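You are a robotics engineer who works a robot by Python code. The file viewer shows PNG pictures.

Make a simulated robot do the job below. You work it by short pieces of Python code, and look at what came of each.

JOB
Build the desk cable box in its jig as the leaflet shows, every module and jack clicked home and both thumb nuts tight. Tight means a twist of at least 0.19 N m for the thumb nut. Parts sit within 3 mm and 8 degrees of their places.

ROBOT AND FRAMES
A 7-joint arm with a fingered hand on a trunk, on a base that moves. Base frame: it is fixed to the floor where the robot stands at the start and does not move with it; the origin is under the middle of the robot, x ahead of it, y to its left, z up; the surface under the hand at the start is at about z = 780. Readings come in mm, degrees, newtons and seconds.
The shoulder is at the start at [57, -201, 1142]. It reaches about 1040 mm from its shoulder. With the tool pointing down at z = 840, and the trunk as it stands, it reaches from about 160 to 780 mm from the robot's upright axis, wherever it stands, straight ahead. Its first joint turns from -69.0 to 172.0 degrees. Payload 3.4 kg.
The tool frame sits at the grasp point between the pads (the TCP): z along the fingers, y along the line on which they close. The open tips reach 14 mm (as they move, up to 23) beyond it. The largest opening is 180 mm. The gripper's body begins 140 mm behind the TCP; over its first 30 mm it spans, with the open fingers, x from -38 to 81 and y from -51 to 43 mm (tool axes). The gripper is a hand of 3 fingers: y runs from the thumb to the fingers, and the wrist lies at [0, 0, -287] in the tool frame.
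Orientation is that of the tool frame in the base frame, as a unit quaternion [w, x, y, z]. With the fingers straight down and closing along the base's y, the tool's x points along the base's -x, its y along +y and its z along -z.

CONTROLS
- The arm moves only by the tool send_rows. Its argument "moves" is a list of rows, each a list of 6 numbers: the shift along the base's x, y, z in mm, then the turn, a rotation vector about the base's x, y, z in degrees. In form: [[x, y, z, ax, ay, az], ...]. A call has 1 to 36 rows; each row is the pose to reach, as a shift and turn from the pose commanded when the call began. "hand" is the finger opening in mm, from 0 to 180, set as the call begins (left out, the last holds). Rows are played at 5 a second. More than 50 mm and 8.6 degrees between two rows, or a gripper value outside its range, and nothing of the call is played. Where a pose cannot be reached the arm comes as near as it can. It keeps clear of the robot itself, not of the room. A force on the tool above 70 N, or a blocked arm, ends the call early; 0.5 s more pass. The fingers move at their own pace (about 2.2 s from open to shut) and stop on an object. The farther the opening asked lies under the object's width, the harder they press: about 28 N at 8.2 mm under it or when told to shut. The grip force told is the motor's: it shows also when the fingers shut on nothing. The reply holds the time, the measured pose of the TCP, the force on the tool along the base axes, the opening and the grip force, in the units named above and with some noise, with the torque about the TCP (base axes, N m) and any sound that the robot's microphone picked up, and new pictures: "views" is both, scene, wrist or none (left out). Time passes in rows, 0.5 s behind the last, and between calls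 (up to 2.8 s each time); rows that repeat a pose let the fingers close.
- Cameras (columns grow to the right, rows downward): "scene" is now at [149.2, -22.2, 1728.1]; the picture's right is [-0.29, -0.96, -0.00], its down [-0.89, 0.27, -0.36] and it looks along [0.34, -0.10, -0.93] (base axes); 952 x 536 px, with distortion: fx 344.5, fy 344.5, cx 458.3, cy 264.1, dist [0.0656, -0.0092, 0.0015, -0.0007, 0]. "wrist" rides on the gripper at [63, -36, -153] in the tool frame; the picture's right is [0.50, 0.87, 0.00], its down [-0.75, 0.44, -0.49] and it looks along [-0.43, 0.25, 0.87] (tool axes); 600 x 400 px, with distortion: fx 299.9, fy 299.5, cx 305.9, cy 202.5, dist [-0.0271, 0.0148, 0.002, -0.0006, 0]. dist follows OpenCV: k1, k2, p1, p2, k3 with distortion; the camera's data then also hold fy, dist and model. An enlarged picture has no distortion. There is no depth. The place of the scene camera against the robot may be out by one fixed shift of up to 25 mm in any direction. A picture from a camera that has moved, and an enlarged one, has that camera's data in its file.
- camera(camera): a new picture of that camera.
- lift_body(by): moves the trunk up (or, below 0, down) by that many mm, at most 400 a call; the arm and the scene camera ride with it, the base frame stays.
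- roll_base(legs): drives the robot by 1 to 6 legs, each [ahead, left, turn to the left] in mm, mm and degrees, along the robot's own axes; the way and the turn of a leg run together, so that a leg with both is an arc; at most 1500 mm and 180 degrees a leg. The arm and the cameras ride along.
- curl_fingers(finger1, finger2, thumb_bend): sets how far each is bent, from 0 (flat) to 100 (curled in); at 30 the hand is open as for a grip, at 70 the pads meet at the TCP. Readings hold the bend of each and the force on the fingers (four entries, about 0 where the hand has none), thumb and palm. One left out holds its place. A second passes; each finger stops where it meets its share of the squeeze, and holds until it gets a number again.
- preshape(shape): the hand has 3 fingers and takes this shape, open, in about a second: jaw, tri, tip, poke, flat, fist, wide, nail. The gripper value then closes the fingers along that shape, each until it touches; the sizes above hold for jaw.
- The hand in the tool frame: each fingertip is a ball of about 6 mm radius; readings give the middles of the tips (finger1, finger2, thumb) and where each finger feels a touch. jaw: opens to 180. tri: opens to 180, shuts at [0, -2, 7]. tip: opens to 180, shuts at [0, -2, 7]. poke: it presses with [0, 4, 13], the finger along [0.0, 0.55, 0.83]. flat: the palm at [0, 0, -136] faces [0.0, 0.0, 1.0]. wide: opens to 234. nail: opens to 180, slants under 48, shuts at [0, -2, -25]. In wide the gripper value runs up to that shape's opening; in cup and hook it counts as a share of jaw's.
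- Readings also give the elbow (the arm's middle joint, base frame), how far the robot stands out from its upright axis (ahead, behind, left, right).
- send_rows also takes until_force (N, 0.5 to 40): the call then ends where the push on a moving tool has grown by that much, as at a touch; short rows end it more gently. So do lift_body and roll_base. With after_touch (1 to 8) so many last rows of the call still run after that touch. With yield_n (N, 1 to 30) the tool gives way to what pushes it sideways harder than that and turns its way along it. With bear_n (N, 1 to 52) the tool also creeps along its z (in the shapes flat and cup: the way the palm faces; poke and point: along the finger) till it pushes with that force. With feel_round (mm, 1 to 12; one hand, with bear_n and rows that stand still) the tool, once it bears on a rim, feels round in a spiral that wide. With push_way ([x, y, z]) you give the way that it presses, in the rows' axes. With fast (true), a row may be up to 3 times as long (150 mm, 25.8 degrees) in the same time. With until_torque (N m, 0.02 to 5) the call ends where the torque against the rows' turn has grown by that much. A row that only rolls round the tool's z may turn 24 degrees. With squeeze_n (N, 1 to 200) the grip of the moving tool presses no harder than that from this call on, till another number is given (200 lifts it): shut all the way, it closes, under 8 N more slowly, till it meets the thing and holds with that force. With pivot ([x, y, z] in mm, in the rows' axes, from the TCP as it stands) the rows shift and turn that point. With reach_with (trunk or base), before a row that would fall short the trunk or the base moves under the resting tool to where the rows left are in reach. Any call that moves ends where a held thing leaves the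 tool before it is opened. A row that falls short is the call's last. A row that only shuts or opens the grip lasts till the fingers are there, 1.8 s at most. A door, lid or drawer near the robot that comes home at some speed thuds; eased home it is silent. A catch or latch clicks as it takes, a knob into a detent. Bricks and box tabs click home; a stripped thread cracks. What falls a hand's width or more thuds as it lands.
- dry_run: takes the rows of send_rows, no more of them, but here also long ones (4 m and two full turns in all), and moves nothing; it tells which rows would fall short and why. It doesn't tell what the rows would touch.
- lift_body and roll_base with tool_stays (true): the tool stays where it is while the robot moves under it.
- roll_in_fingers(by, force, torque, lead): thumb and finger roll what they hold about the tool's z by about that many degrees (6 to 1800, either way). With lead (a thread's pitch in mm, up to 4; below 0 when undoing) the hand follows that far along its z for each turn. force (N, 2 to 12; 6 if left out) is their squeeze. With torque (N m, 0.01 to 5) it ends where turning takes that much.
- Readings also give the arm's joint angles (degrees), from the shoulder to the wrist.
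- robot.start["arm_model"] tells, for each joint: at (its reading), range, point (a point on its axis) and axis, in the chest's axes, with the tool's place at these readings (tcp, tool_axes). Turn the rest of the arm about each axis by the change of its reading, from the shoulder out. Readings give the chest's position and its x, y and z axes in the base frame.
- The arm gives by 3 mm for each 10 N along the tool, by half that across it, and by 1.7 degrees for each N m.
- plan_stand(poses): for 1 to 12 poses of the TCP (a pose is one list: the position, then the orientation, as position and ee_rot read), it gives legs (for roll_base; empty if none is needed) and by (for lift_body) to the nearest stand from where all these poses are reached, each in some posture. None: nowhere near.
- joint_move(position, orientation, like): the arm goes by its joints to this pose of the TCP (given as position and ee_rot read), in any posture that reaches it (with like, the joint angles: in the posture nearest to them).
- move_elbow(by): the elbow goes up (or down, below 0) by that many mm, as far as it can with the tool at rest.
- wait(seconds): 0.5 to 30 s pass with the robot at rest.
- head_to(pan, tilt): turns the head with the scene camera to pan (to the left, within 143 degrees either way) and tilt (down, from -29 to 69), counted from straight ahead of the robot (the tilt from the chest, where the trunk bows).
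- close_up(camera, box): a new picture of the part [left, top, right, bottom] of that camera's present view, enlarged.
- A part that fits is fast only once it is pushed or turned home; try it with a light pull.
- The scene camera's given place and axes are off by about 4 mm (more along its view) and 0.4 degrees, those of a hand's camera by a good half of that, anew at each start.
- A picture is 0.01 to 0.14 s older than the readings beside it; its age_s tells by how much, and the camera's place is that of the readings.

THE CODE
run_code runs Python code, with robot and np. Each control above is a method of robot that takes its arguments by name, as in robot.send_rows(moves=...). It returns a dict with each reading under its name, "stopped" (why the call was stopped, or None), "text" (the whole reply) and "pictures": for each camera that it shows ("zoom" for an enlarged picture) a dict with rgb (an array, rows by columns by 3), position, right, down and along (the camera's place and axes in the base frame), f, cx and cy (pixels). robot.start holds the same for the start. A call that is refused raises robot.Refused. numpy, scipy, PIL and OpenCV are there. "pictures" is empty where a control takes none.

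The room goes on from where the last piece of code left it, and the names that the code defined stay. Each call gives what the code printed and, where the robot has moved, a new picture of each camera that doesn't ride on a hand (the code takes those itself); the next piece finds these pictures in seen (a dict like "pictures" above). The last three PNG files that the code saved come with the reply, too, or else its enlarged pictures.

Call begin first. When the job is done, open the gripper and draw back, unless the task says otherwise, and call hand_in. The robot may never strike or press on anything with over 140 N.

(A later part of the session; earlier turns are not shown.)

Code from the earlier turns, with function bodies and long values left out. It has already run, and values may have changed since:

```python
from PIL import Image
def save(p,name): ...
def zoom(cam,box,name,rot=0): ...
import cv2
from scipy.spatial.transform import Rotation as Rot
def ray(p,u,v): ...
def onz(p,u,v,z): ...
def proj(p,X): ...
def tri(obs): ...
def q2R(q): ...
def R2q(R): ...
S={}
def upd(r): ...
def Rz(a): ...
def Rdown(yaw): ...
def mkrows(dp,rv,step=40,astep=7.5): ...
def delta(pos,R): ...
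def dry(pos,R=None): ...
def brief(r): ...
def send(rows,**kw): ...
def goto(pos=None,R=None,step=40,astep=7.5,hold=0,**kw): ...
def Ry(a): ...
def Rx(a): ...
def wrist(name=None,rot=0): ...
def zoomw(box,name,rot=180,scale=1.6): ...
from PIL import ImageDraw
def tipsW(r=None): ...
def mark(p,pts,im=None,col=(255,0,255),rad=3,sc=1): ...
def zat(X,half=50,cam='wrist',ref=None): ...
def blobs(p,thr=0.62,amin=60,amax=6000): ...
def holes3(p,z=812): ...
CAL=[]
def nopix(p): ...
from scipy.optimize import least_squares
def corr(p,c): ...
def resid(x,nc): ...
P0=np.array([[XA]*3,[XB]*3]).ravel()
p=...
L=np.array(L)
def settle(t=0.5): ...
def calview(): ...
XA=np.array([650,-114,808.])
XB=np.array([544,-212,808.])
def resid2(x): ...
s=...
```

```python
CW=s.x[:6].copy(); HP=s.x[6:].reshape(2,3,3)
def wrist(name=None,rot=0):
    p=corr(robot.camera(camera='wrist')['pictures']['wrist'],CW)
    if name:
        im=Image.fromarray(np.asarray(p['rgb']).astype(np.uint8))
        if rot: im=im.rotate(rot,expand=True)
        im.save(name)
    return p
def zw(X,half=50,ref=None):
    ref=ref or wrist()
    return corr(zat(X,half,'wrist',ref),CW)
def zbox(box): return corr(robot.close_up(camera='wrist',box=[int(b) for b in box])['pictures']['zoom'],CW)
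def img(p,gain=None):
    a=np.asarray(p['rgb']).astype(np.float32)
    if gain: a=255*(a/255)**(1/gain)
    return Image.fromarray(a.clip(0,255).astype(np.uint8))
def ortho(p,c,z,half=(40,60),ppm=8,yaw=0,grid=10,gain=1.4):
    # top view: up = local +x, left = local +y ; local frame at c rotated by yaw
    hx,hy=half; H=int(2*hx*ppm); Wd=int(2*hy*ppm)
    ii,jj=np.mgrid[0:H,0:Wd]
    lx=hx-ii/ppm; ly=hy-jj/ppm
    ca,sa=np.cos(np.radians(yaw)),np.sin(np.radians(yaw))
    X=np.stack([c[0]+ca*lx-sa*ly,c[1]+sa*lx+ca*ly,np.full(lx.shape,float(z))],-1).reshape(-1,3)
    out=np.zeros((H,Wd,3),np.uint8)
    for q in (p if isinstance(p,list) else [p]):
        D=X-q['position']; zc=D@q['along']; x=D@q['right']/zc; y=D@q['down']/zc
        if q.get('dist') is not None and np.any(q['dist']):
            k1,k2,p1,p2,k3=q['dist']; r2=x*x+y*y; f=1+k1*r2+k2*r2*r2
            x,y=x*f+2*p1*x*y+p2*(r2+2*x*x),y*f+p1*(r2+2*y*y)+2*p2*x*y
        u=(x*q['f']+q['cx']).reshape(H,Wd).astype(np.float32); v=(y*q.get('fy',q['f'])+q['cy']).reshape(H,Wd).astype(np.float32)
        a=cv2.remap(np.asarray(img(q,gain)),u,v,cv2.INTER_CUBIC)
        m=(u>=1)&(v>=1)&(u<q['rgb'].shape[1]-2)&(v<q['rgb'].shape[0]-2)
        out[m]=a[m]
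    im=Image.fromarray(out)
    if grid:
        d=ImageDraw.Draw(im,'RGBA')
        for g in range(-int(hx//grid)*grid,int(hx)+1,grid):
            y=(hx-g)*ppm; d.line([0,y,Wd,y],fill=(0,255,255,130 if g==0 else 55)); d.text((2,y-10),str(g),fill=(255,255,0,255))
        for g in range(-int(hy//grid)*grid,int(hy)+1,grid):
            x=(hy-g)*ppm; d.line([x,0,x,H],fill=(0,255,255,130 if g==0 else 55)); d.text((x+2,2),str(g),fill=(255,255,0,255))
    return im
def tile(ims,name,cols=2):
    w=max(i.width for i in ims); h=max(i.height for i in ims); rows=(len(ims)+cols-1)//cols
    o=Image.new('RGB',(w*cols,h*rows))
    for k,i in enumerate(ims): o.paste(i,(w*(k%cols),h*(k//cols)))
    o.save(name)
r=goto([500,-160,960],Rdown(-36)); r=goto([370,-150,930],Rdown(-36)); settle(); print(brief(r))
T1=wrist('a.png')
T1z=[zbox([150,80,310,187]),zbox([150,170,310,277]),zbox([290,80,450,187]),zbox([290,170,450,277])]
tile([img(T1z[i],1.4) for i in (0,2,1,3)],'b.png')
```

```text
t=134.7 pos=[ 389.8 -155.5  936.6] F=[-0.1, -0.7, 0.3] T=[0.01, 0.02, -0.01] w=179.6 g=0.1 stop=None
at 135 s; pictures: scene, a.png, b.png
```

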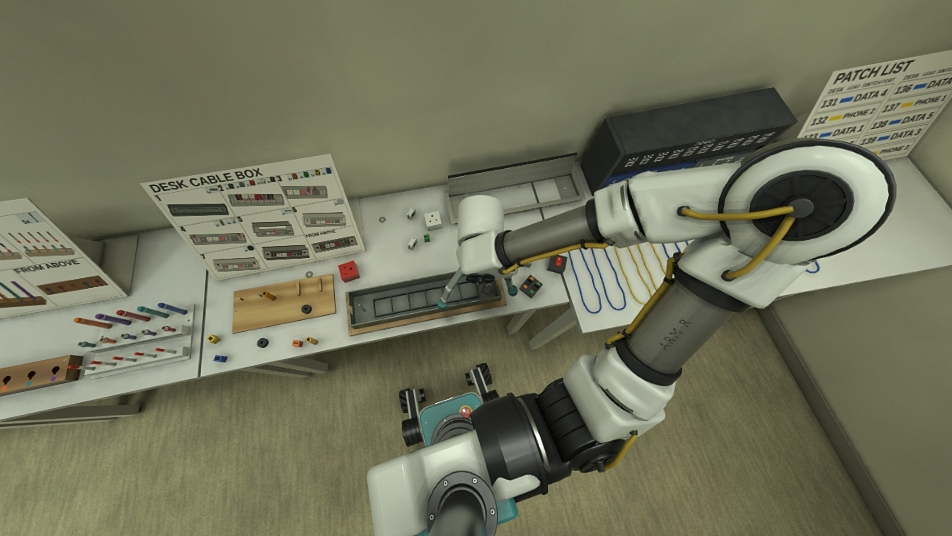

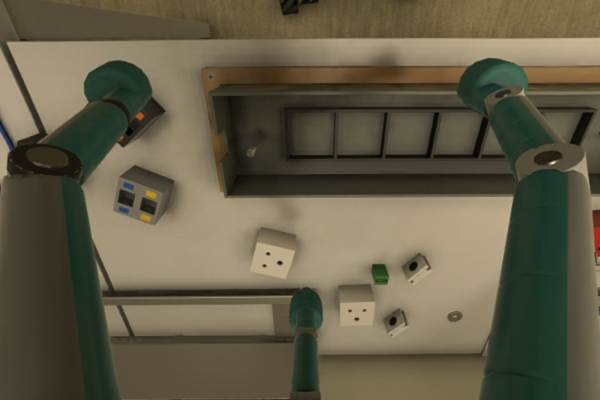

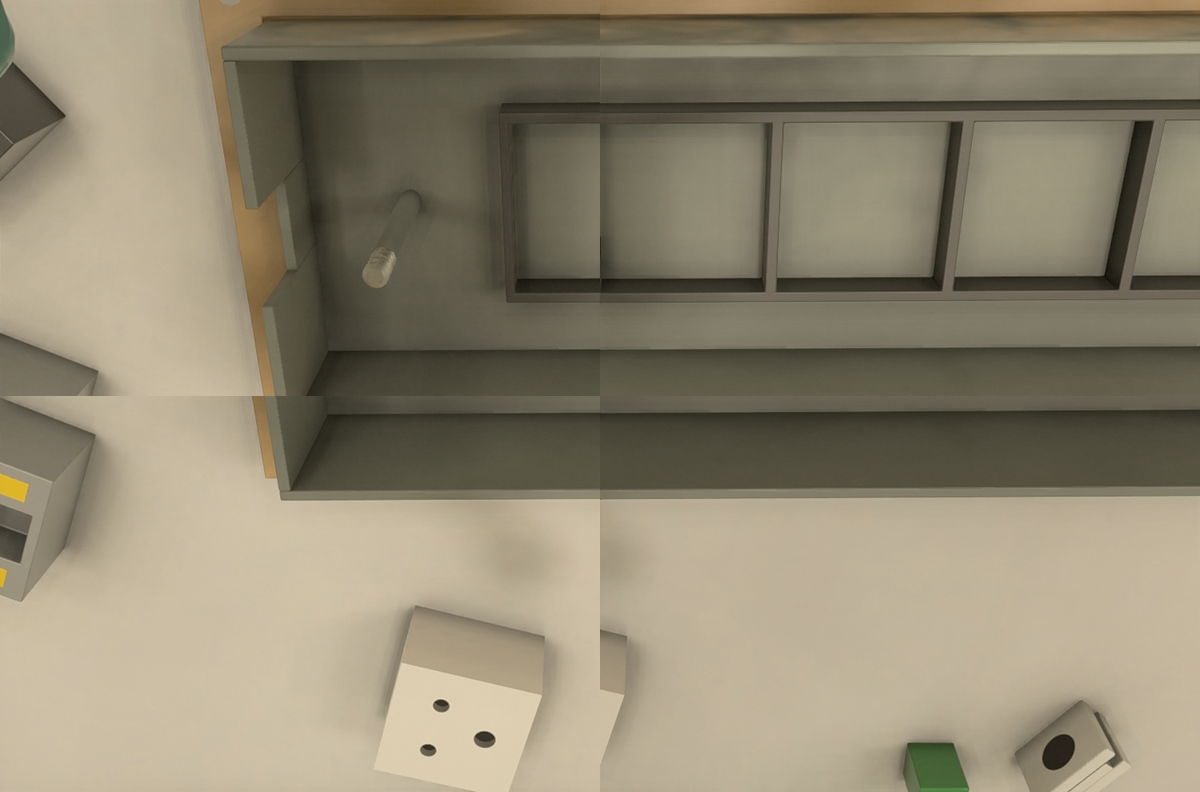

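```python
print(r['text'])
for pos in ([370,-150,930],[400,-150,830],[400,-180,830],[410,0,830],[430,170,830],[430,170,900],[560,180,800],[400,340,800],[450,560,800],[370,-320,800]):
    print(pos,dry(pos,Rdown(-36))[:260])
```

```text
time_s: 134.7
position: [389.8, -155.5, 936.6]
ee_rot: [-0.002, 0.308, 0.951, 0.002]
force: [-0.1, -0.7, 0.3]
torque: [0.01, 0.02, -0.01]
gripper_width: 179.6
grasp_force: 0.1
shape: jaw
bend: [30.0, 30.0, 30.0]
finger forces: [0.0, 0.0, 0.0, 0.1, 0.0, 0.0]
fingertips: [[82.5, 47.6, 8.4], [-82.8, 48.2, 8.4], [0.5, -95.4, 7.1]]
joint angles: [162.9, 29.5, -146.2, 144.1, 124.3, -46.1, 17.1]
elbow: [212.9, -374.3, 1459.9]
out of reach, approached as far as the arm can: row 4 (row 4: joint 3, 4 at its end (1 is at the shoulder); short by 21.0 mm and 0.0 degrees)
joints allow a turn about the tool's z of: [150.0, -190.0]
trunk travel left (down, up): [-262.0, 280.0]
robot x, y, heading: [-2.3, 3.2, -0.1]
stands out: [493.0, 256.0, 239.0, 463.0]
chest position: [35.3, -6.5, 1155.5]
chest axes: [[0.9937, 0.0005, -0.1122], [0.0, 1.0, 0.0047], [0.1122, -0.0047, 0.9937]]
head pan, tilt: [-17.1, 68.8]
[370, -150, 930] would fall short: row 1 (row 1: joint 3, 4 at its end (1 is at the shoulder); short by 21.0 mm and 0.0 degrees; another posture of the arm reaches the last pose; with reach_with the robot looks for a place from which the rows are in reach)
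[400, -150, 830] would fall short: row 1, 2 (row 1: joint 3, 4 at its end (1 is at the shoulder); short by 36.0 mm and 0.0 degrees; another posture of the arm reaches the last pose; with reach_with the robot looks for a place from which the rows are in reach)
[400, -180, 830] would fall short: row 1, 2 (row 1: joint 3, 4 at its end (1 is at the shoulder); short by 46.0 mm and 0.0 degrees; another posture of the arm reaches the last pose; with reach_with the robot looks for a place from which the rows are in reach)
[410, 0, 830] every row is in reach
[430, 170, 830] every row is in reach
[430, 170, 900] every row is in reach
[560, 180, 800] every row is in reach
[400, 340, 800] every row is in reach
[450, 560, 800] would fall short: row 8, 9, 10 (row 8: joint 2 at its end (1 is at the shoulder); short by 74.0 mm and 0.0 degrees; no clear posture reaches the last pose from here; it does with the base 0.0 mm ahead and 300.0 to the left; with reach_with the robot looks for 
[370, -320, 800] would fall short: row 1, 2, 3 (row 1: joint 3, 4 at its end (1 is at the shoulder); short by 68.0 mm and 0.0 degrees; another posture of the arm reaches the last pose; with reach_with the robot looks for a place from which the rows are in reach)
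at 135 s; pictures: scene
```

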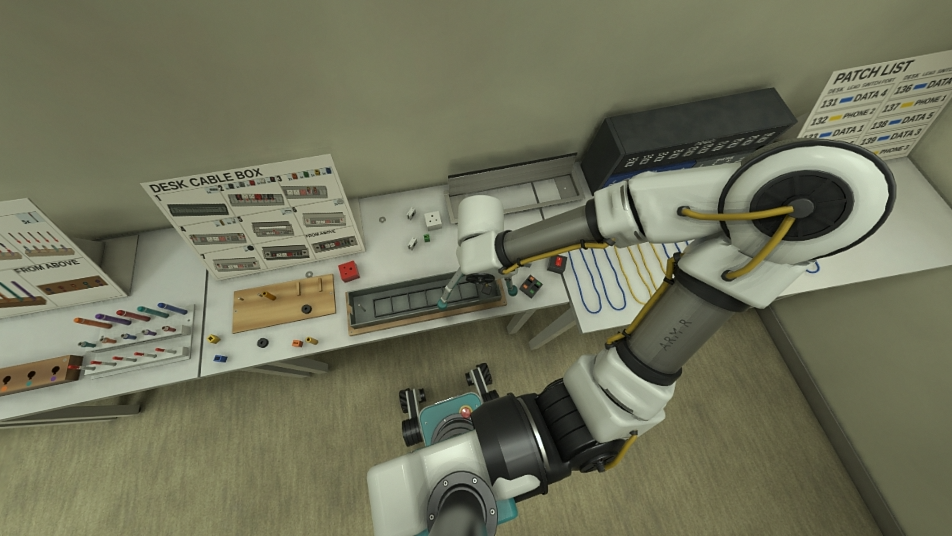

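```python
r=goto([480,-100,1020],Rdown(-36))
r=robot.head_to(pan=143,tilt=60); save(r['pictures']['scene'],'a.png')
r=robot.head_to(pan=-143,tilt=60); save(r['pictures']['scene'],'b.png')
r=upd(robot.head_to(pan=-6,tilt=62))
```

```text
at 147 s; pictures: scene, a.png, b.png
```

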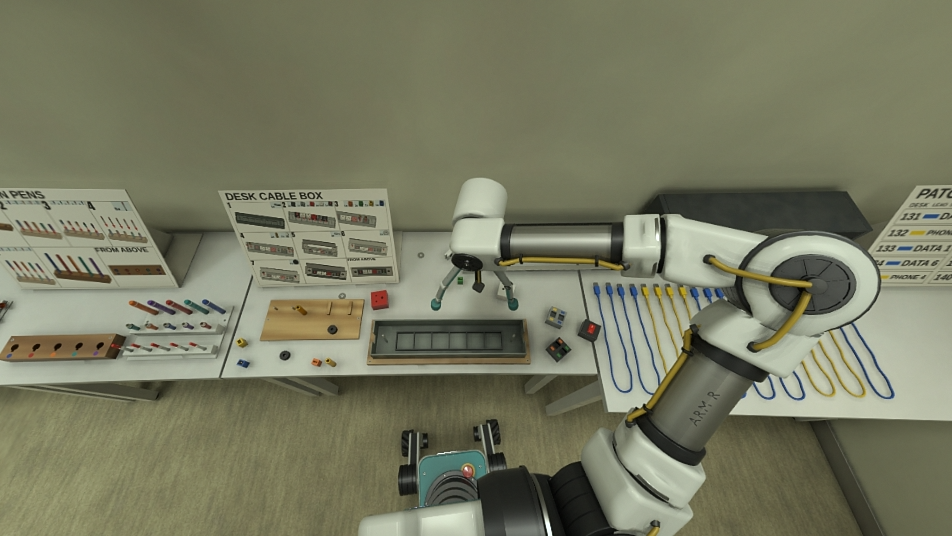

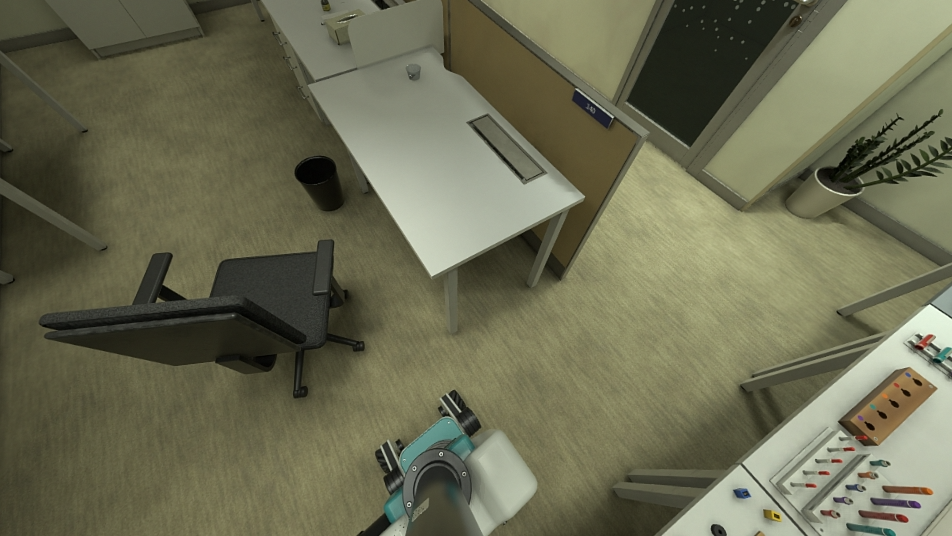

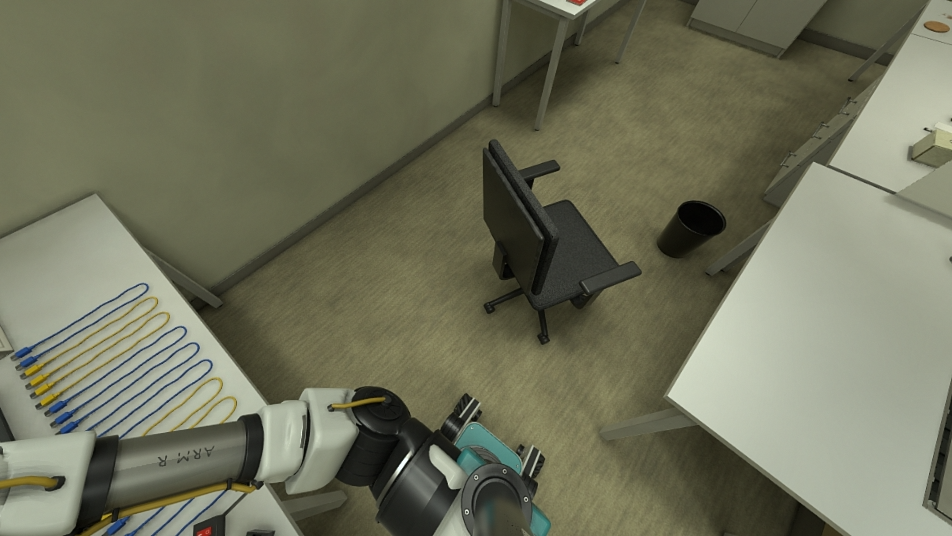

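```python
r=upd(robot.roll_base(legs=[[-100,50,0]])); print(r['text'])
for pos in ([370,-150,930],[400,-180,830],[430,170,830],[560,180,800],[370,-320,800],[650,-114,800],[650,-114,900],[700,38,790],[690,-55,790],[400,340,800]):
    print(pos,dry(pos,Rdown(-36))[:160])
```

```text
time_s: 149.2
position: [381.9, -61.1, 1018.2]
ee_rot: [-0.002, 0.312, 0.95, 0.001]
force: [0.8, 0.0, -0.4]
torque: [0.0, 0.04, -0.03]
gripper_width: 179.6
grasp_force: 0.1
shape: jaw
bend: [30.0, 30.0, 30.0]
finger forces: [0.0, 0.0, 0.0, 0.0, 0.1, 0.0]
fingertips: [[82.5, 47.6, 8.4], [-82.8, 48.2, 8.4], [0.5, -95.4, 7.1]]
joint angles: [147.7, 33.1, -122.2, 122.5, 126.8, -71.2, 16.9]
elbow: [178.4, -341.4, 1403.7]
trunk travel left (down, up): [-261.0, 281.0]
robot x, y, heading: [-94.6, 48.9, 0.1]
stands out: [584.0, 287.0, 271.0, 483.0]
chest position: [-62.6, 34.7, 1154.4]
chest axes: [[0.9935, 0.0008, -0.1139], [0.0003, 0.9999, 0.0102], [0.1139, -0.0102, 0.9934]]
head pan, tilt: [-6.0, 62.1]
[370, -150, 930] every row is in reach
[400, -180, 830] every row is in reach
[430, 170, 830] every row is in reach
[560, 180, 800] every row is in reach
[370, -320, 800] every row is in reach
[650, -114, 800] every row is in reach
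[650, -114, 900] every row is in reach
[700, 38, 790] would fall short: row 6 (row 6: the arm is stretched; short by 23.0 mm and 0.0 degrees; the last pose is in reach with the trunk moved by -50.0 mm; with reach_w
[690, -55, 790] every row is in reach
[400, 340, 800] every row is in reach
at 149 s; pictures: scene
```

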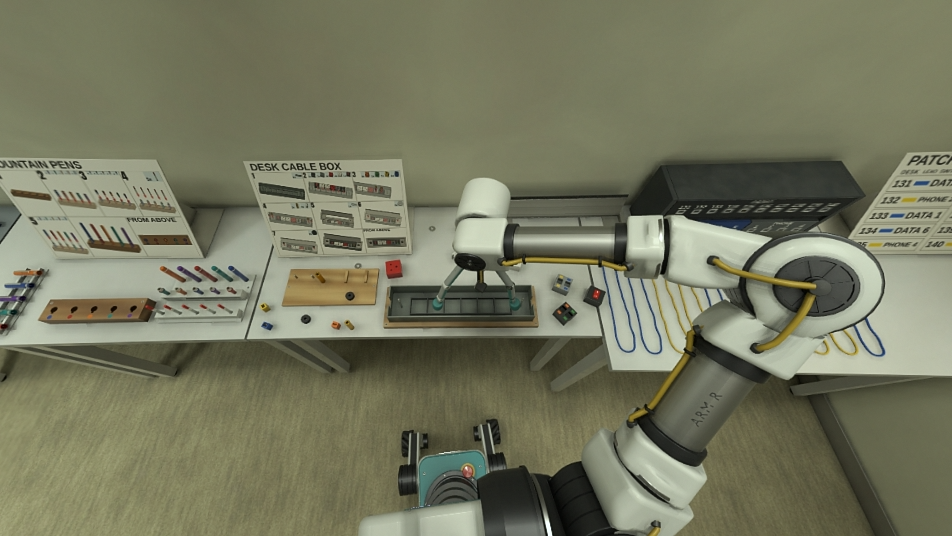

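```python
def goto(pos=None,R=None,step=40,astep=7.5,hold=0,chk=True,**kw):
    dp,rv=delta(pos,R); rows=mkrows(dp,rv,step,astep)
    if len(rows)+hold>36:
        mid=S['p']+dp/2; Rm=Rot.from_rotvec(rv/2,degrees=True)*S['R']
        r=goto(mid,Rm,step,astep,0,chk,**kw)
        if r['stopped']: return r
        return goto(pos,R,step,astep,hold,chk,**kw)
    rows+= [rows[-1]]*hold
    if chk and (np.linalg.norm(dp)>30 or np.linalg.norm(rv)>10):
        t=robot.dry_run(moves=rows)['text'].split('\n')[0]
        if not t.startswith('every'): raise RuntimeError(t)
    r=send(rows,**kw); extra(r)
    return r
KNOWN=('time_s','position','ee_rot','force','mean force','torque','gripper_width','grasp_force','shape','bend','finger forces','fingertips','joint angles','elbow','joints allow','trunk travel','robot x, y','stands out','chest','head pan')
def extra(r):
    for l in r['text'].split('\n'):
        if l.strip() and not l.startswith(KNOWN): print('  !',l)
def survey():
    settle(0.8)
    return [wrist()]+[zbox([150+100*i,60+66*j,150+100*i+104,60+66*j+70]) for i in range(3) for j in range(3)]
TV={}
for y,x in ((-130,375),(-10,390),(120,405)):
    goto([x,y,930],Rdown(-36)); TV[y]=survey()
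    for X in (XA,XB):
        u,v=proj(TV[y][0],X)[0]
        p=zw(X+[0,0,5],55); h=holes3(p)
        if h and h[0]<5: print(y,onz(p,*h[1][0][:2],813.2))
print(HP[:,0])
ims=[ortho(TV[y],[412,-10],797,(65,230),3.3,yaw=-6,grid=20) for y in TV]
tile(ims,'a.png',1)
```

```text
-130 [ 659.75 -113.4   813.2 ]
-130 [ 550.88 -201.78  813.2 ]
-10 [ 658.38 -116.5   813.2 ]
-10 [ 549.63 -204.38  813.2 ]
120 [ 657.82 -114.9   813.2 ]
[[ 658.76 -114.43  813.54]
 [ 550.6  -202.5   812.99]]
at 156 s; pictures: scene, a.png
```

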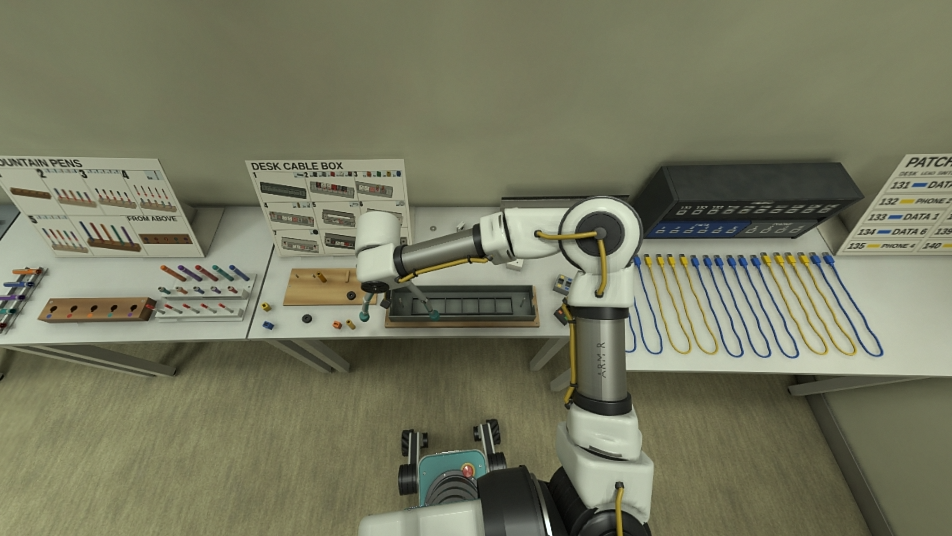

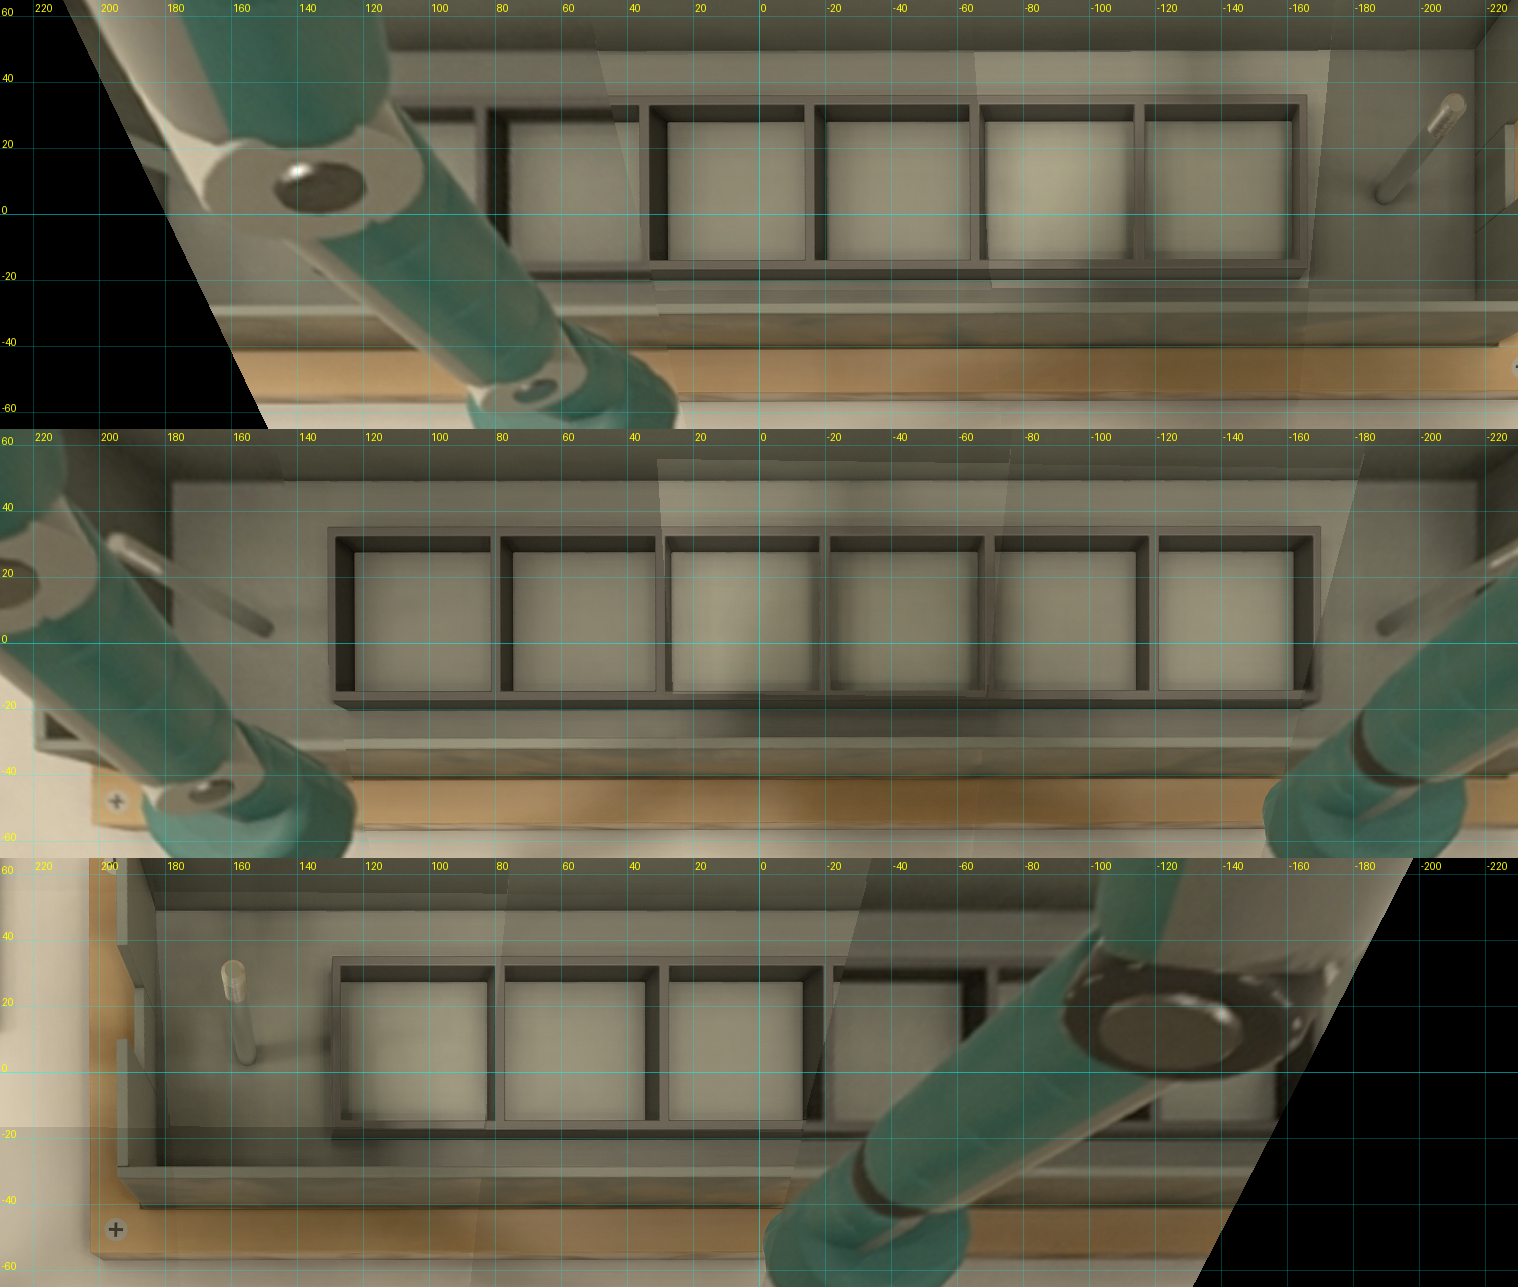

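```python
def touch(dz,f=3,step=2.0,**kw):
    n=int(np.ceil(abs(dz)/step))
    rows=[[0,0,dz*(i+1)/n,0,0,0] for i in range(n)]
    r=send(rows,until_force=f,**kw); extra(r); return r
goto([540,55,900],Rdown(-36),hand=45)
goto([540,55,830],Rdown(-36)); settle()
r=touch(-45,3,1.5); print(brief(r)); r=settle(); print(brief(r),r['fingertips'],r['finger forces']); print(r['text'])
wrist('a.png')
sc=robot.camera(camera='scene')['pictures']['scene']
save(zat(S['p'],80,'scene',sc),'b.png')
goto(S['p']+[0,0,25])
```

```text
! touch: [[25.5, 14.0, 14.6], [-25.0, 15.0, 15.2], -]
  ! stopped in row 29: the force on the tool changed by as much as was asked; the commanded pose now lies on the row's line, as far along as the tool got
t=166.6 pos=[540.7  56.  796.2] F=[0.4, -0.3, 1.4] T=[0.0, -0.02, 0.02] w=44.7 g=0.1 stop=stopped in row 29: the force on the tool changed by as much as was asked; the commanded pose now lies on the row's line, as far along as the tool got
t=167.1 pos=[540.7  56.  796.2] F=[0.1, -0.1, 1.8] T=[0.01, -0.05, 0.0] w=44.9 g=0.1 stop=None [[25.2, 14.9, 8.5], [-24.3, 14.0, 8.0], [0.7, -29.2, 7.6]] [0.9, 1.3, 0.0, 0.1, 0.0, 0.0]
time_s: 167.1
position: [540.7, 56.0, 796.2]
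ee_rot: [0.001, 0.308, 0.951, 0.0]
force: [0.1, -0.1, 1.8]
mean force: [-0.04, -0.92, 2.32]
torque: [0.01, -0.05, 0.0]
gripper_width: 44.9
grasp_force: 0.1
shape: jaw
bend: [60.0, 60.0, 60.0]
finger forces: [0.9, 1.3, 0.0, 0.1, 0.0, 0.0]
fingertips: [[25.2, 14.9, 8.5], [-24.3, 14.0, 8.0], [0.7, -29.2, 7.6]]
touch: [[24.7, 14.6, 15.2], [-25.0, 15.1, 14.9], -]
joint angles: [110.2, 11.4, -121.2, 87.6, 106.5, -63.3, 14.4]
elbow: [327.6, -205.3, 1237.8]
trunk travel left (down, up): [-267.0, 276.0]
robot x, y, heading: [-96.8, 45.8, 0.2]
stands out: [715.0, 283.0, 271.0, 332.0]
chest position: [-62.8, 43.5, 1160.0]
chest axes: [[0.9941, -0.0002, -0.1085], [0.0005, 1.0, 0.0024], [0.1085, -0.0024, 0.9941]]
head pan, tilt: [-6.0, 62.1]
at 168 s; pictures: scene, a.png, b.png
```

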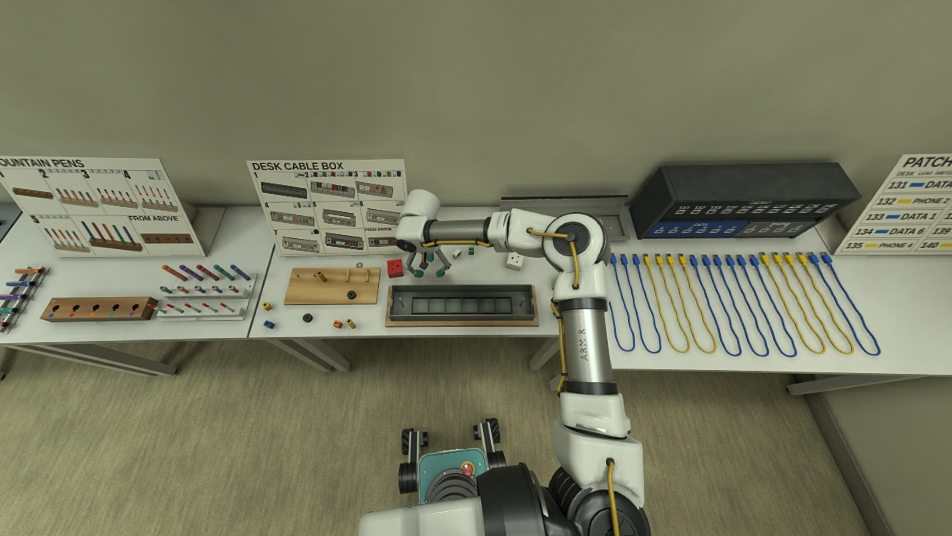

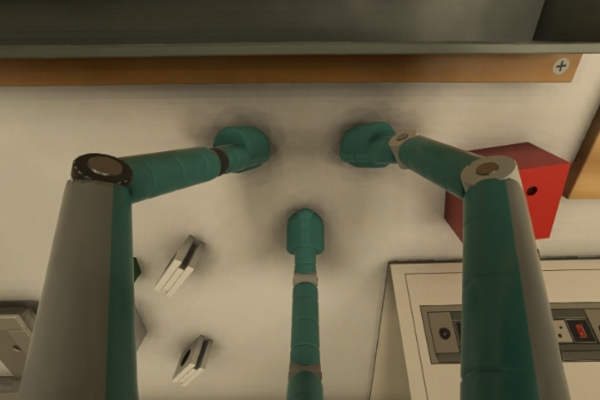

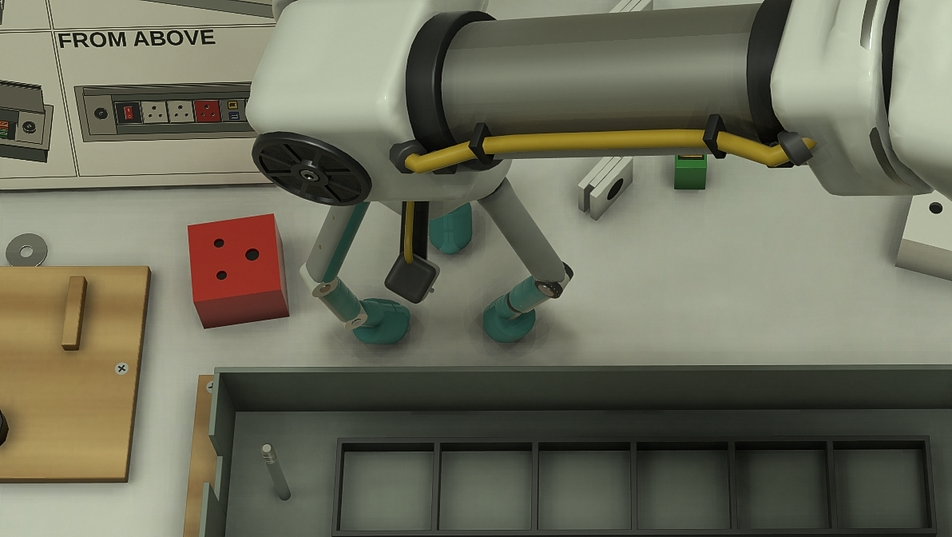

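```python
from scipy.signal import find_peaks
from scipy.ndimage import gaussian_filter1d
def loc2w(c,yaw,lx,ly,z):
    ca,sa=np.cos(np.radians(yaw)),np.sin(np.radians(yaw))
    return np.array([c[0]+ca*lx-sa*ly,c[1]+sa*lx+ca*ly,z])
def w2loc(c,yaw,X):
    ca,sa=np.cos(np.radians(yaw)),np.sin(np.radians(yaw)); d=np.array(X)[...,:2]-np.array(c)[:2]
    return np.stack([ca*d[...,0]+sa*d[...,1],-sa*d[...,0]+ca*d[...,1]],-1)
def edges(p,c,z,yaw,axis,half,band,thr=3,ppm=10):
    h=(half,band) if axis=='x' else (band,half)
    a=np.asarray(ortho(p,c,z,h,ppm,yaw,0,1.4)).astype(float).mean(2)
    pr=a.mean(1) if axis=='x' else a.mean(0)
    g=gaussian_filter1d(pr,1.5,order=1)*ppm
    pk,_=find_peaks(np.abs(g),height=thr*3,distance=5)
    return [(round(half-k/ppm,1),int(g[k])) for k in pk]
for y in TV:
    print(y,'cam',w2loc([412,-10],-6,TV[y][0]['position']),TV[y][0]['position'][2])
    print(' y:',edges(TV[y],loc2w([412,-10],-6,10,0,0),797,-6,'y',200,8,thr=8))
    for ly in (100,5,-95,-145):
        print(' x @',ly,edges(TV[y],loc2w([412,-10],-6,0,ly,0),797,-6,'x',100,8,thr=4))
ims=[ortho(TV[-130],loc2w([412,-10],-6,20,-200,0),797,(60,45),6,yaw=-6),ortho(TV[-10],loc2w([412,-10],-6,20,170,0),797,(60,45),6,yaw=-6),ortho(TV[120],loc2w([412,-10],-6,20,170,0),797,(60,45),6,yaw=-6)]
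tile(ims,'a.png',3)
```

```text
-57.1), 49), (np.float64(-79.0), -53)]
 x @ 5 [(np.float64(82.8), -130), (np.float64(82.3), 16), (np.float64(79.3), -60), (np.float64(49.8), 84), (np.float64(48.8), 24), (np.float64(36.3), -63), (np.float64(34.0), 18), (np.float64(33.4), -100), (np.float64(28.7), -13), (np.float64(28.1), 132), (np.float64(-13.6), -97), (np.float64(-16.5), -98), (np.float64(-19.4), -17), (np.float64(-19.9), 146), (np.float64(-22.8), -25), (np.float64(-26.9), 59), (np.float64(-29.8), -77), (np.float64(-30.4), 14), (np.float64(-39.4), -35), (np.float64(-40.8), 123), (np.float64(-53.6), -45), (np.float64(-54.1), 35), (np.float64(-56.6), 108), (np.float64(-57.2), 14), (np.float64(-77.7), -19), (np.float64(-78.5), -97), (np.float64(-80.1), -60), (np.float64(-80.6), 24)]
 x @ -95 [(np.float64(82.9), -122), (np.float64(82.4), 15), (np.float64(80.5), 23), (np.float64(79.5), -66), (np.float64(49.9), 66), (np.float64(49.4), 96), (np.float64(36.5), -84), (np.float64(34.1), 34), (np.float64(33.6), -125), (np.float64(28.8), -15), (np.float64(28.3), 177), (np.float64(27.6), 23), (np.float64(-11.0), -16), (np.float64(-13.4), -93), (np.float64(-15.8), 13), (np.float64(-16.3), -86), (np.float64(-19.2), -18), (np.float64(-19.7), 124), (np.float64(-22.2), -57), (np.float64(-26.5), 31), (np.float64(-29.6), -42), (np.float64(-39.2), -27), (np.float64(-40.5), 88), (np.float64(-53.4), -26), (np.float64(-55.4), -15), (np.float64(-56.3), 103), (np.float64(-77.4), -28), (np.float64(-78.3), -77), (np.float64(-79.8), -52)]
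 x @ -145 [(np.float64(83.5), 16), (np.float64(83.0), -153), (np.float64(82.5), 20), (np.float64(79.9), -50), (np.float64(49.7), 88), (np.float64(39.4), -12), (np.float64(36.6), -62), (np.float64(34.2), 20), (np.float64(33.7), -82), (np.float64(28.9), -16), (np.float64(28.4), 135), (np.float64(27.7), 22), (np.float64(-11.0), -20), (np.float64(-13.4), -69), (np.float64(-16.1), -52), (np.float64(-16.6), 18), (np.float64(-19.1), -18), (np.float64(-19.6), 81), (np.float64(-22.1), -46), (np.float64(-26.3), 57), (np.float64(-29.6), -30), (np.float64(-39.0), -25), (np.float64(-40.4), 57), (np.float64(-53.1), -15), (np.float64(-53.7), 15), (np.float64(-56.2), 77), (np.float64(-76.8), 12), (np.float64(-77.7), -38), (np.float64(-79.6), -35), (np.float64(-80.1), 29)]
-10 cam [-91.92 -17.4 ] 1080.6993886271111
 y: [(np.float64(130.9), -66), (np.float64(128.5), -101), (np.float64(122.7), 144), (np.float64(81.5), -73), (np.float64(78.5), -95), (np.float64(74.7), 130), (np.float64(31.6), -69), (np.float64(28.7), -73), (np.float64(26.6), 129), (np.float64(-66.1), -36), (np.float64(-68.3), 27), (np.float64(-114.0), -125), (np.float64(-118.1), 92), (np.float64(-121.1), 81), (np.float64(-161.8), -119), (np.float64(-167.9), 89), (np.float64(-170.2), 48)]
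 x @ 100 [(np.float64(80.9), -139), (np.float64(80.4), 22), (np.float64(78.4), 12), (np.float64(77.4), -69), (np.float64(49.4), 87), (np.float64(48.7), 16), (np.float64(35.7), -49), (np.float64(35.2), 29), (np.float64(33.3), 15), (np.float64(32.7), -90), (np.float64(28.3), -14), (np.float64(27.8), 141), (np.float64(27.1), 17), (np.float64(-14.3), -85), (np.float64(-17.1), -95), (np.float64(-19.7), -17), (np.float64(-20.2), 136), (np.float64(-28.8), 56), (np.float64(-31.8), -79), (np.float64(-32.4), 13), (np.float64(-40.0), -36), (np.float64(-41.3), 119), (np.float64(-54.2), -43), (np.float64(-54.7), 31), (np.float64(-56.1), -56), (np.float64(-56.6), 134), (np.float64(-78.7), -58)]
 x @ 5 [(np.float64(80.9), -142), (np.float64(78.4), 16), (np.float64(77.5), -66), (np.float64(55.8), 44), (np.float64(49.5), 114), (np.float64(48.8), 17), (np.float64(35.7), -72), (np.float64(33.3), 24), (np.float64(32.8), -105), (np.float64(27.8), 151), (np.float64(27.2), 19), (np.float64(-11.8), -15), (np.float64(-14.2), -81), (np.float64(-15.2), -46), (np.float64(-16.9), -49), (np.float64(-19.5), -15), (np.float64(-20.0), 78), (np.float64(-28.3), 60), (np.float64(-31.6), -40), (np.float64(-32.1), 18), (np.float64(-39.1), -17), (np.float64(-39.8), -35), (np.float64(-41.2), 77), (np.float64(-53.9), -35), (np.float64(-55.3), -13), (np.float64(-56.4), 85), (np.float64(-72.8), -19), (np.float64(-78.4), -39), (np.float64(-79.1), -33)]
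 x @ -95 [(np.float64(81.0), -146), (np.float64(80.5), 18), (np.float64(78.5), 16), (np.float64(77.5), -58), (np.float64(54.3), 18), (np.float64(49.6), 103), (np.float64(48.9), 15), (np.float64(35.8), -60), (np.float64(33.4), 19), (np.float64(32.9), -96), (np.float64(28.5), -13), (np.float64(28.0), 143), (np.float64(27.3), 18), (np.float64(-11.7), -13), (np.float64(-14.0), -83), (np.float64(-16.8), -94), (np.float64(-19.4), -16), (np.float64(-19.9), 107), (np.float64(-28.5), 26), (np.float64(-31.4), -31), (np.float64(-39.7), -34), (np.float64(-41.0), 80), (np.float64(-56.2), 76), (np.float64(-74.1), -37), (np.float64(-77.7), -12)]
 x @ -145 [(np.float64(81.0), -126), (np.float64(80.5), 18), (np.float64(77.6), -57), (np.float64(53.6), 19), (np.float64(49.6), 99), (np.float64(48.9), 16), (np.float64(35.9), -66), (np.float64(35.4), 26), (np.float64(33.5), 18), (np.float64(32.9), -98), (np.float64(28.5), -15), (np.float64(28.0), 146), (np.float64(27.3), 19), (np.float64(-13.9), -99), (np.float64(-16.8), -86), (np.float64(-17.3), -12), (np.float64(-19.3), -16), (np.float64(-19.8), 120), (np.float64(-28.3), 41), (np.float64(-31.3), -62), (np.float64(-39.5), -33), (np.float64(-40.2), 17), (np.float64(-40.9), 92), (np.float64(-53.6), -25), (np.float64(-54.1), 21), (np.float64(-55.1), -21), (np.float64(-55.7), -38), (np.float64(-56.2), 101), (np.float64(-74.4), -17), (np.float64(-78.4), -27), (np.float64(-79.2), -19), (np.float64(-88.1), 17)]
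120 cam [-93.79 138.23] 1080.896213090312
 y: [(np.float64(191.6), -32), (np.float64(189.4), 41), (np.float64(186.4), -50), (np.float64(126.8), 24), (np.float64(82.5), -125), (np.float64(80.0), 81), (np.float64(77.0), 82), (np.float64(34.7), -130), (np.float64(30.3), 91), (np.float64(27.3), 77), (np.float64(-13.1), -128), (np.float64(-19.4), 62)]
 x @ 100 [(np.float64(80.9), -130), (np.float64(80.4), 20), (np.float64(78.3), 20), (np.float64(77.5), -68), (np.float64(54.5), 43), (np.float64(49.2), 113), (np.float64(48.5), 15), (np.float64(35.5), -75), (np.float64(35.0), 34), (np.float64(33.1), 29), (np.float64(32.6), -112), (np.float64(28.1), -13), (np.float64(27.6), 152), (np.float64(26.9), 20), (np.float64(-14.4), -97), (np.float64(-16.6), -54), (np.float64(-17.1), -82), (np.float64(-19.8), -15), (np.float64(-20.3), 120), (np.float64(-28.6), 24), (np.float64(-31.7), -39), (np.float64(-40.0), -31), (np.float64(-40.7), 13), (np.float64(-41.4), 71), (np.float64(-53.7), 14), (np.float64(-54.3), 15), (np.float64(-54.8), 19), (np.float64(-56.2), -40), (np.float64(-56.7), 64), (np.float64(-74.3), -25), (np.float64(-78.9), -29)]
 x @ 5 [(np.float64(80.8), -142), (np.float64(77.4), -67), (np.float64(49.2), 95), (np.float64(35.5), -66), (np.float64(33.1), 18), (np.float64(32.6), -96), (np.float64(28.1), -15), (np.float64(27.6), 148), (np.float64(26.9), 20), (np.float64(-14.3), -96), (np.float64(-17.1), -97), (np.float64(-17.7), -29), (np.float64(-19.7), -16), (np.float64(-20.2), 127), (np.float64(-28.4), 41), (np.float64(-31.5), -63), (np.float64(-39.9), -33), (np.float64(-40.6), 17), (np.float64(-41.3), 86), (np.float64(-54.4), 28), (np.float64(-56.1), -33), (np.float64(-56.6), 52), (np.float64(-57.1), 12), (np.float64(-78.6), -19), (np.float64(-79.3), -15)]
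 x @ -95 [(np.float64(80.5), -22), (np.float64(76.8), -23), (np.float64(49.0), 15), (np.float64(-28.6), 19), (np.float64(-31.3), -20), (np.float64(-41.2), 30), (np.float64(-54.7), -16), (np.float64(-56.5), 31), (np.float64(-78.1), -15), (np.float64(-79.0), -27)]
 x @ -145 [(np.float64(30.4), -15), (np.float64(20.8), 13), (np.float64(19.8), 14), (np.float64(15.5), -12), (np.float64(0.5), 12), (np.float64(-0.6), 17), (np.float64(-1.5), 18), (np.float64(-14.4), -16), (np.float64(-17.5), -14), (np.float64(-20.5), 20), (np.float64(-28.5), 14), (np.float64(-31.3), -15)]
at 168 s; pictures: a.png
```

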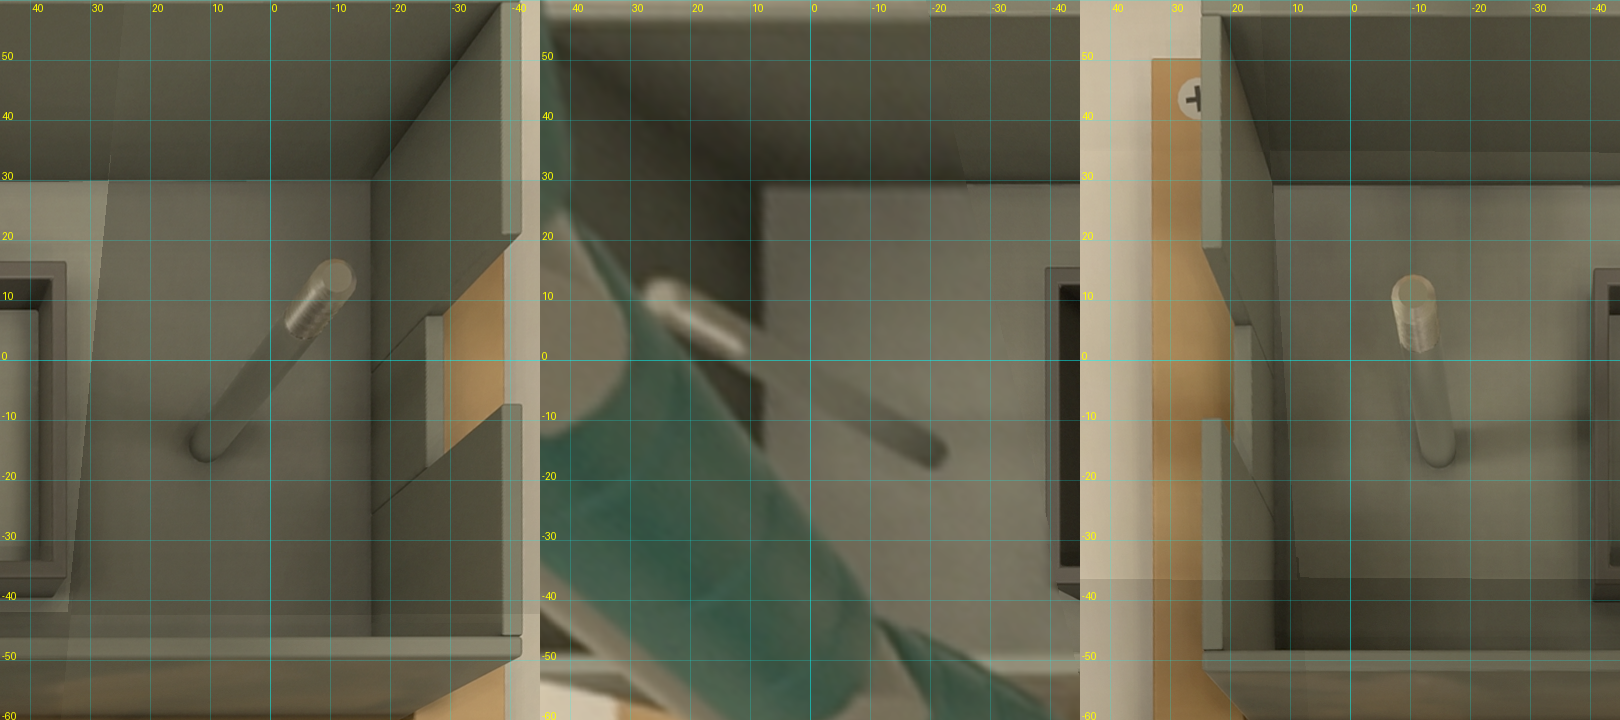

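```python
def fproj(q,X):
    D=np.asarray(X,float)-q['position']; zc=D@q['along']; x=D@q['right']/zc; y=D@q['down']/zc
    if q.get('dist') is not None and np.any(q['dist']):
        k1,k2,p1,p2,k3=q['dist']; r2=x*x+y*y; f=1+k1*r2+k2*r2*r2
        x,y=x*f+2*p1*x*y+p2*(r2+2*x*x),y*f+p1*(r2+2*y*y)+2*p2*x*y
    return np.stack([x*q['f']+q['cx'],y*q.get('fy',q['f'])+q['cy']],-1)
from scipy.ndimage import map_coordinates
def prep(q):
    if '_g' not in q:
        a=np.asarray(q['rgb']).astype(np.float32)
        q['_g']=cv2.GaussianBlur(np.sqrt(a+4)*16,(0,0),1.0)
        b=cv2.GaussianBlur(a,(0,0),2)
        teal=((b[...,1]>1.35*b[...,0]+3)&(b[...,2]>0.72*b[...,1])&(b[...,2]<1.1*b[...,1])).astype(np.uint8)
        q['_teal']=cv2.dilate(cv2.morphologyEx(teal,cv2.MORPH_OPEN,np.ones((5,5),np.uint8)),np.ones((13,13),np.uint8))
    return q
def seg(a,b,step=1.5,trim=1.0):
    a=np.array(a,float);b=np.array(b,float);L=np.linalg.norm(b-a);n=max(2,int(L/step))
    t=np.linspace(trim/L,1-trim/L,n)[:,None]
    return np.concatenate([a+(b-a)*t,np.tile((b-a)/L,(n,1))],1)
def circ(c,r,n=40):
    a=np.arange(n)*2*np.pi/n
    return np.stack([c[0]+r*np.cos(a),c[1]+r*np.sin(a),np.full(n,float(c[2])),-np.sin(a),np.cos(a),0*a],1)
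def rect(a,b,z,c=(0,0),step=1.5,trim=1.0):
    P=[(c[0]+a/2,c[1]+b/2,z),(c[0]-a/2,c[1]+b/2,z),(c[0]-a/2,c[1]-b/2,z),(c[0]+a/2,c[1]-b/2,z)]
    return np.concatenate([seg(P[i],P[(i+1)%4],step,trim) for i in range(4)])
def place(E,pos,R):
    return np.concatenate([R.apply(E[:,:3])+np.array(pos),R.apply(E[:,3:6])],1)
def fit(pics,model,x0,sd,rng=(3,1.5,0.8,0.5),mask=None,gmin=1.2,sign=None):
    # model(x)-> Nx6 points+tangents (world). rng in mm.
    pics=[prep(q) for q in (pics if isinstance(pics,list) else [pics])]
    x0=np.array(x0,float); sd=np.array(sd,float); x=x0.copy()
    for rg in rng:
        E=model(x); obs=[]
        for q in pics:
            uv=fproj(q,E[:,:3]); t=fproj(q,E[:,:3]+0.1*E[:,3:6])-uv; t/=np.linalg.norm(t,axis=1)[:,None]+1e-9
            n=np.stack([-t[:,1],t[:,0]],1); ppm=q['f']/np.mean((E[:,:3]-q['position'])@q['along'])
            H,Wd=q['_g'].shape[:2]; K=max(3,int(rg*ppm))
            ok=(uv[:,0]>K+3)&(uv[:,1]>K+3)&(uv[:,0]<Wd-K-4)&(uv[:,1]<H-K-4)
            idx=np.where(ok)[0]
            idx=idx[q['_teal'][uv[idx,1].astype(int),uv[idx,0].astype(int)]==0]
            if mask is not None and len(idx): idx=idx[mask(q,E[idx,:3])]
            if not len(idx): continue
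            s=np.arange(-K-1,K+2)
            pr=0
            for o in (-3,0,3):
                P=uv[idx,None,:]+n[idx,None,:]*s[None,:,None]+t[idx,None,:]*o
                pr=pr+np.stack([map_coordinates(q['_g'][...,c],[P[...,1],P[...,0]],order=1,mode='nearest') for c in range(3)],-1)/3
            g=np.linalg.norm(pr[:,2:]-pr[:,:-2],axis=2)/2/1.73
            gw=g*np.exp(-0.5*(s[1:-1]/(K*1.0))**2)
            k=gw[:,1:-1].argmax(1)+1; ar=np.arange(len(idx))
            a,b,c=g[ar,k-1],g[ar,k],g[ar,k+1]
            good=(b>gmin)&(b>=a)&(b>=c)
            off=s[1:-1][k]+0.5*(a-c)/(a-2*b+c-1e-9)
            obs.append((q,idx[good],(uv[idx]+n[idx]*off[:,None])[good],n[idx][good],ppm))
        def res(x):
            E=model(x)
            return np.concatenate([((fproj(q,E[i,:3])-m)*n).sum(1)/ppm/0.15 for q,i,m,n,ppm in obs]+[(x-x0)/sd])
        sol=least_squares(res,x,loss='soft_l1' if rg>1 else 'cauchy',f_scale=1.0,x_scale=np.minimum(sd,1)); x=sol.x
    e=sol.fun[:-len(x)]*0.15
    return x,dict(n=len(e),inl=int((abs(e)<0.25).sum()),med=round(float(np.median(abs(e))),3) if len(e) else None)
def show(q,Es,sc=1.5,gain=1.4,rot=180):
    im=img(q,gain); im=im.resize((int(im.width*sc),int(im.height*sc)),Image.BICUBIC); d=ImageDraw.Draw(im)
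    for E,col in zip(Es,[(255,0,255),(0,255,255),(255,255,0),(0,255,0)]):
        for u,v in (fproj(q,E[:,:3])+0.5)*sc-0.5: d.ellipse([u-1,v-1,u+1,v+1],fill=col)
    return im.rotate(rot) if rot else im
TY=-5.9
goto([500,-100,930],Rdown(-36),hand=180)
goto([390,-350,930],Rdown(-36)); V=survey()
tile([ortho(V,[420,-360],813.2,(100,110),5,grid=20)],'a.png',1)
```

```text
at 172 s; pictures: scene, a.png
```

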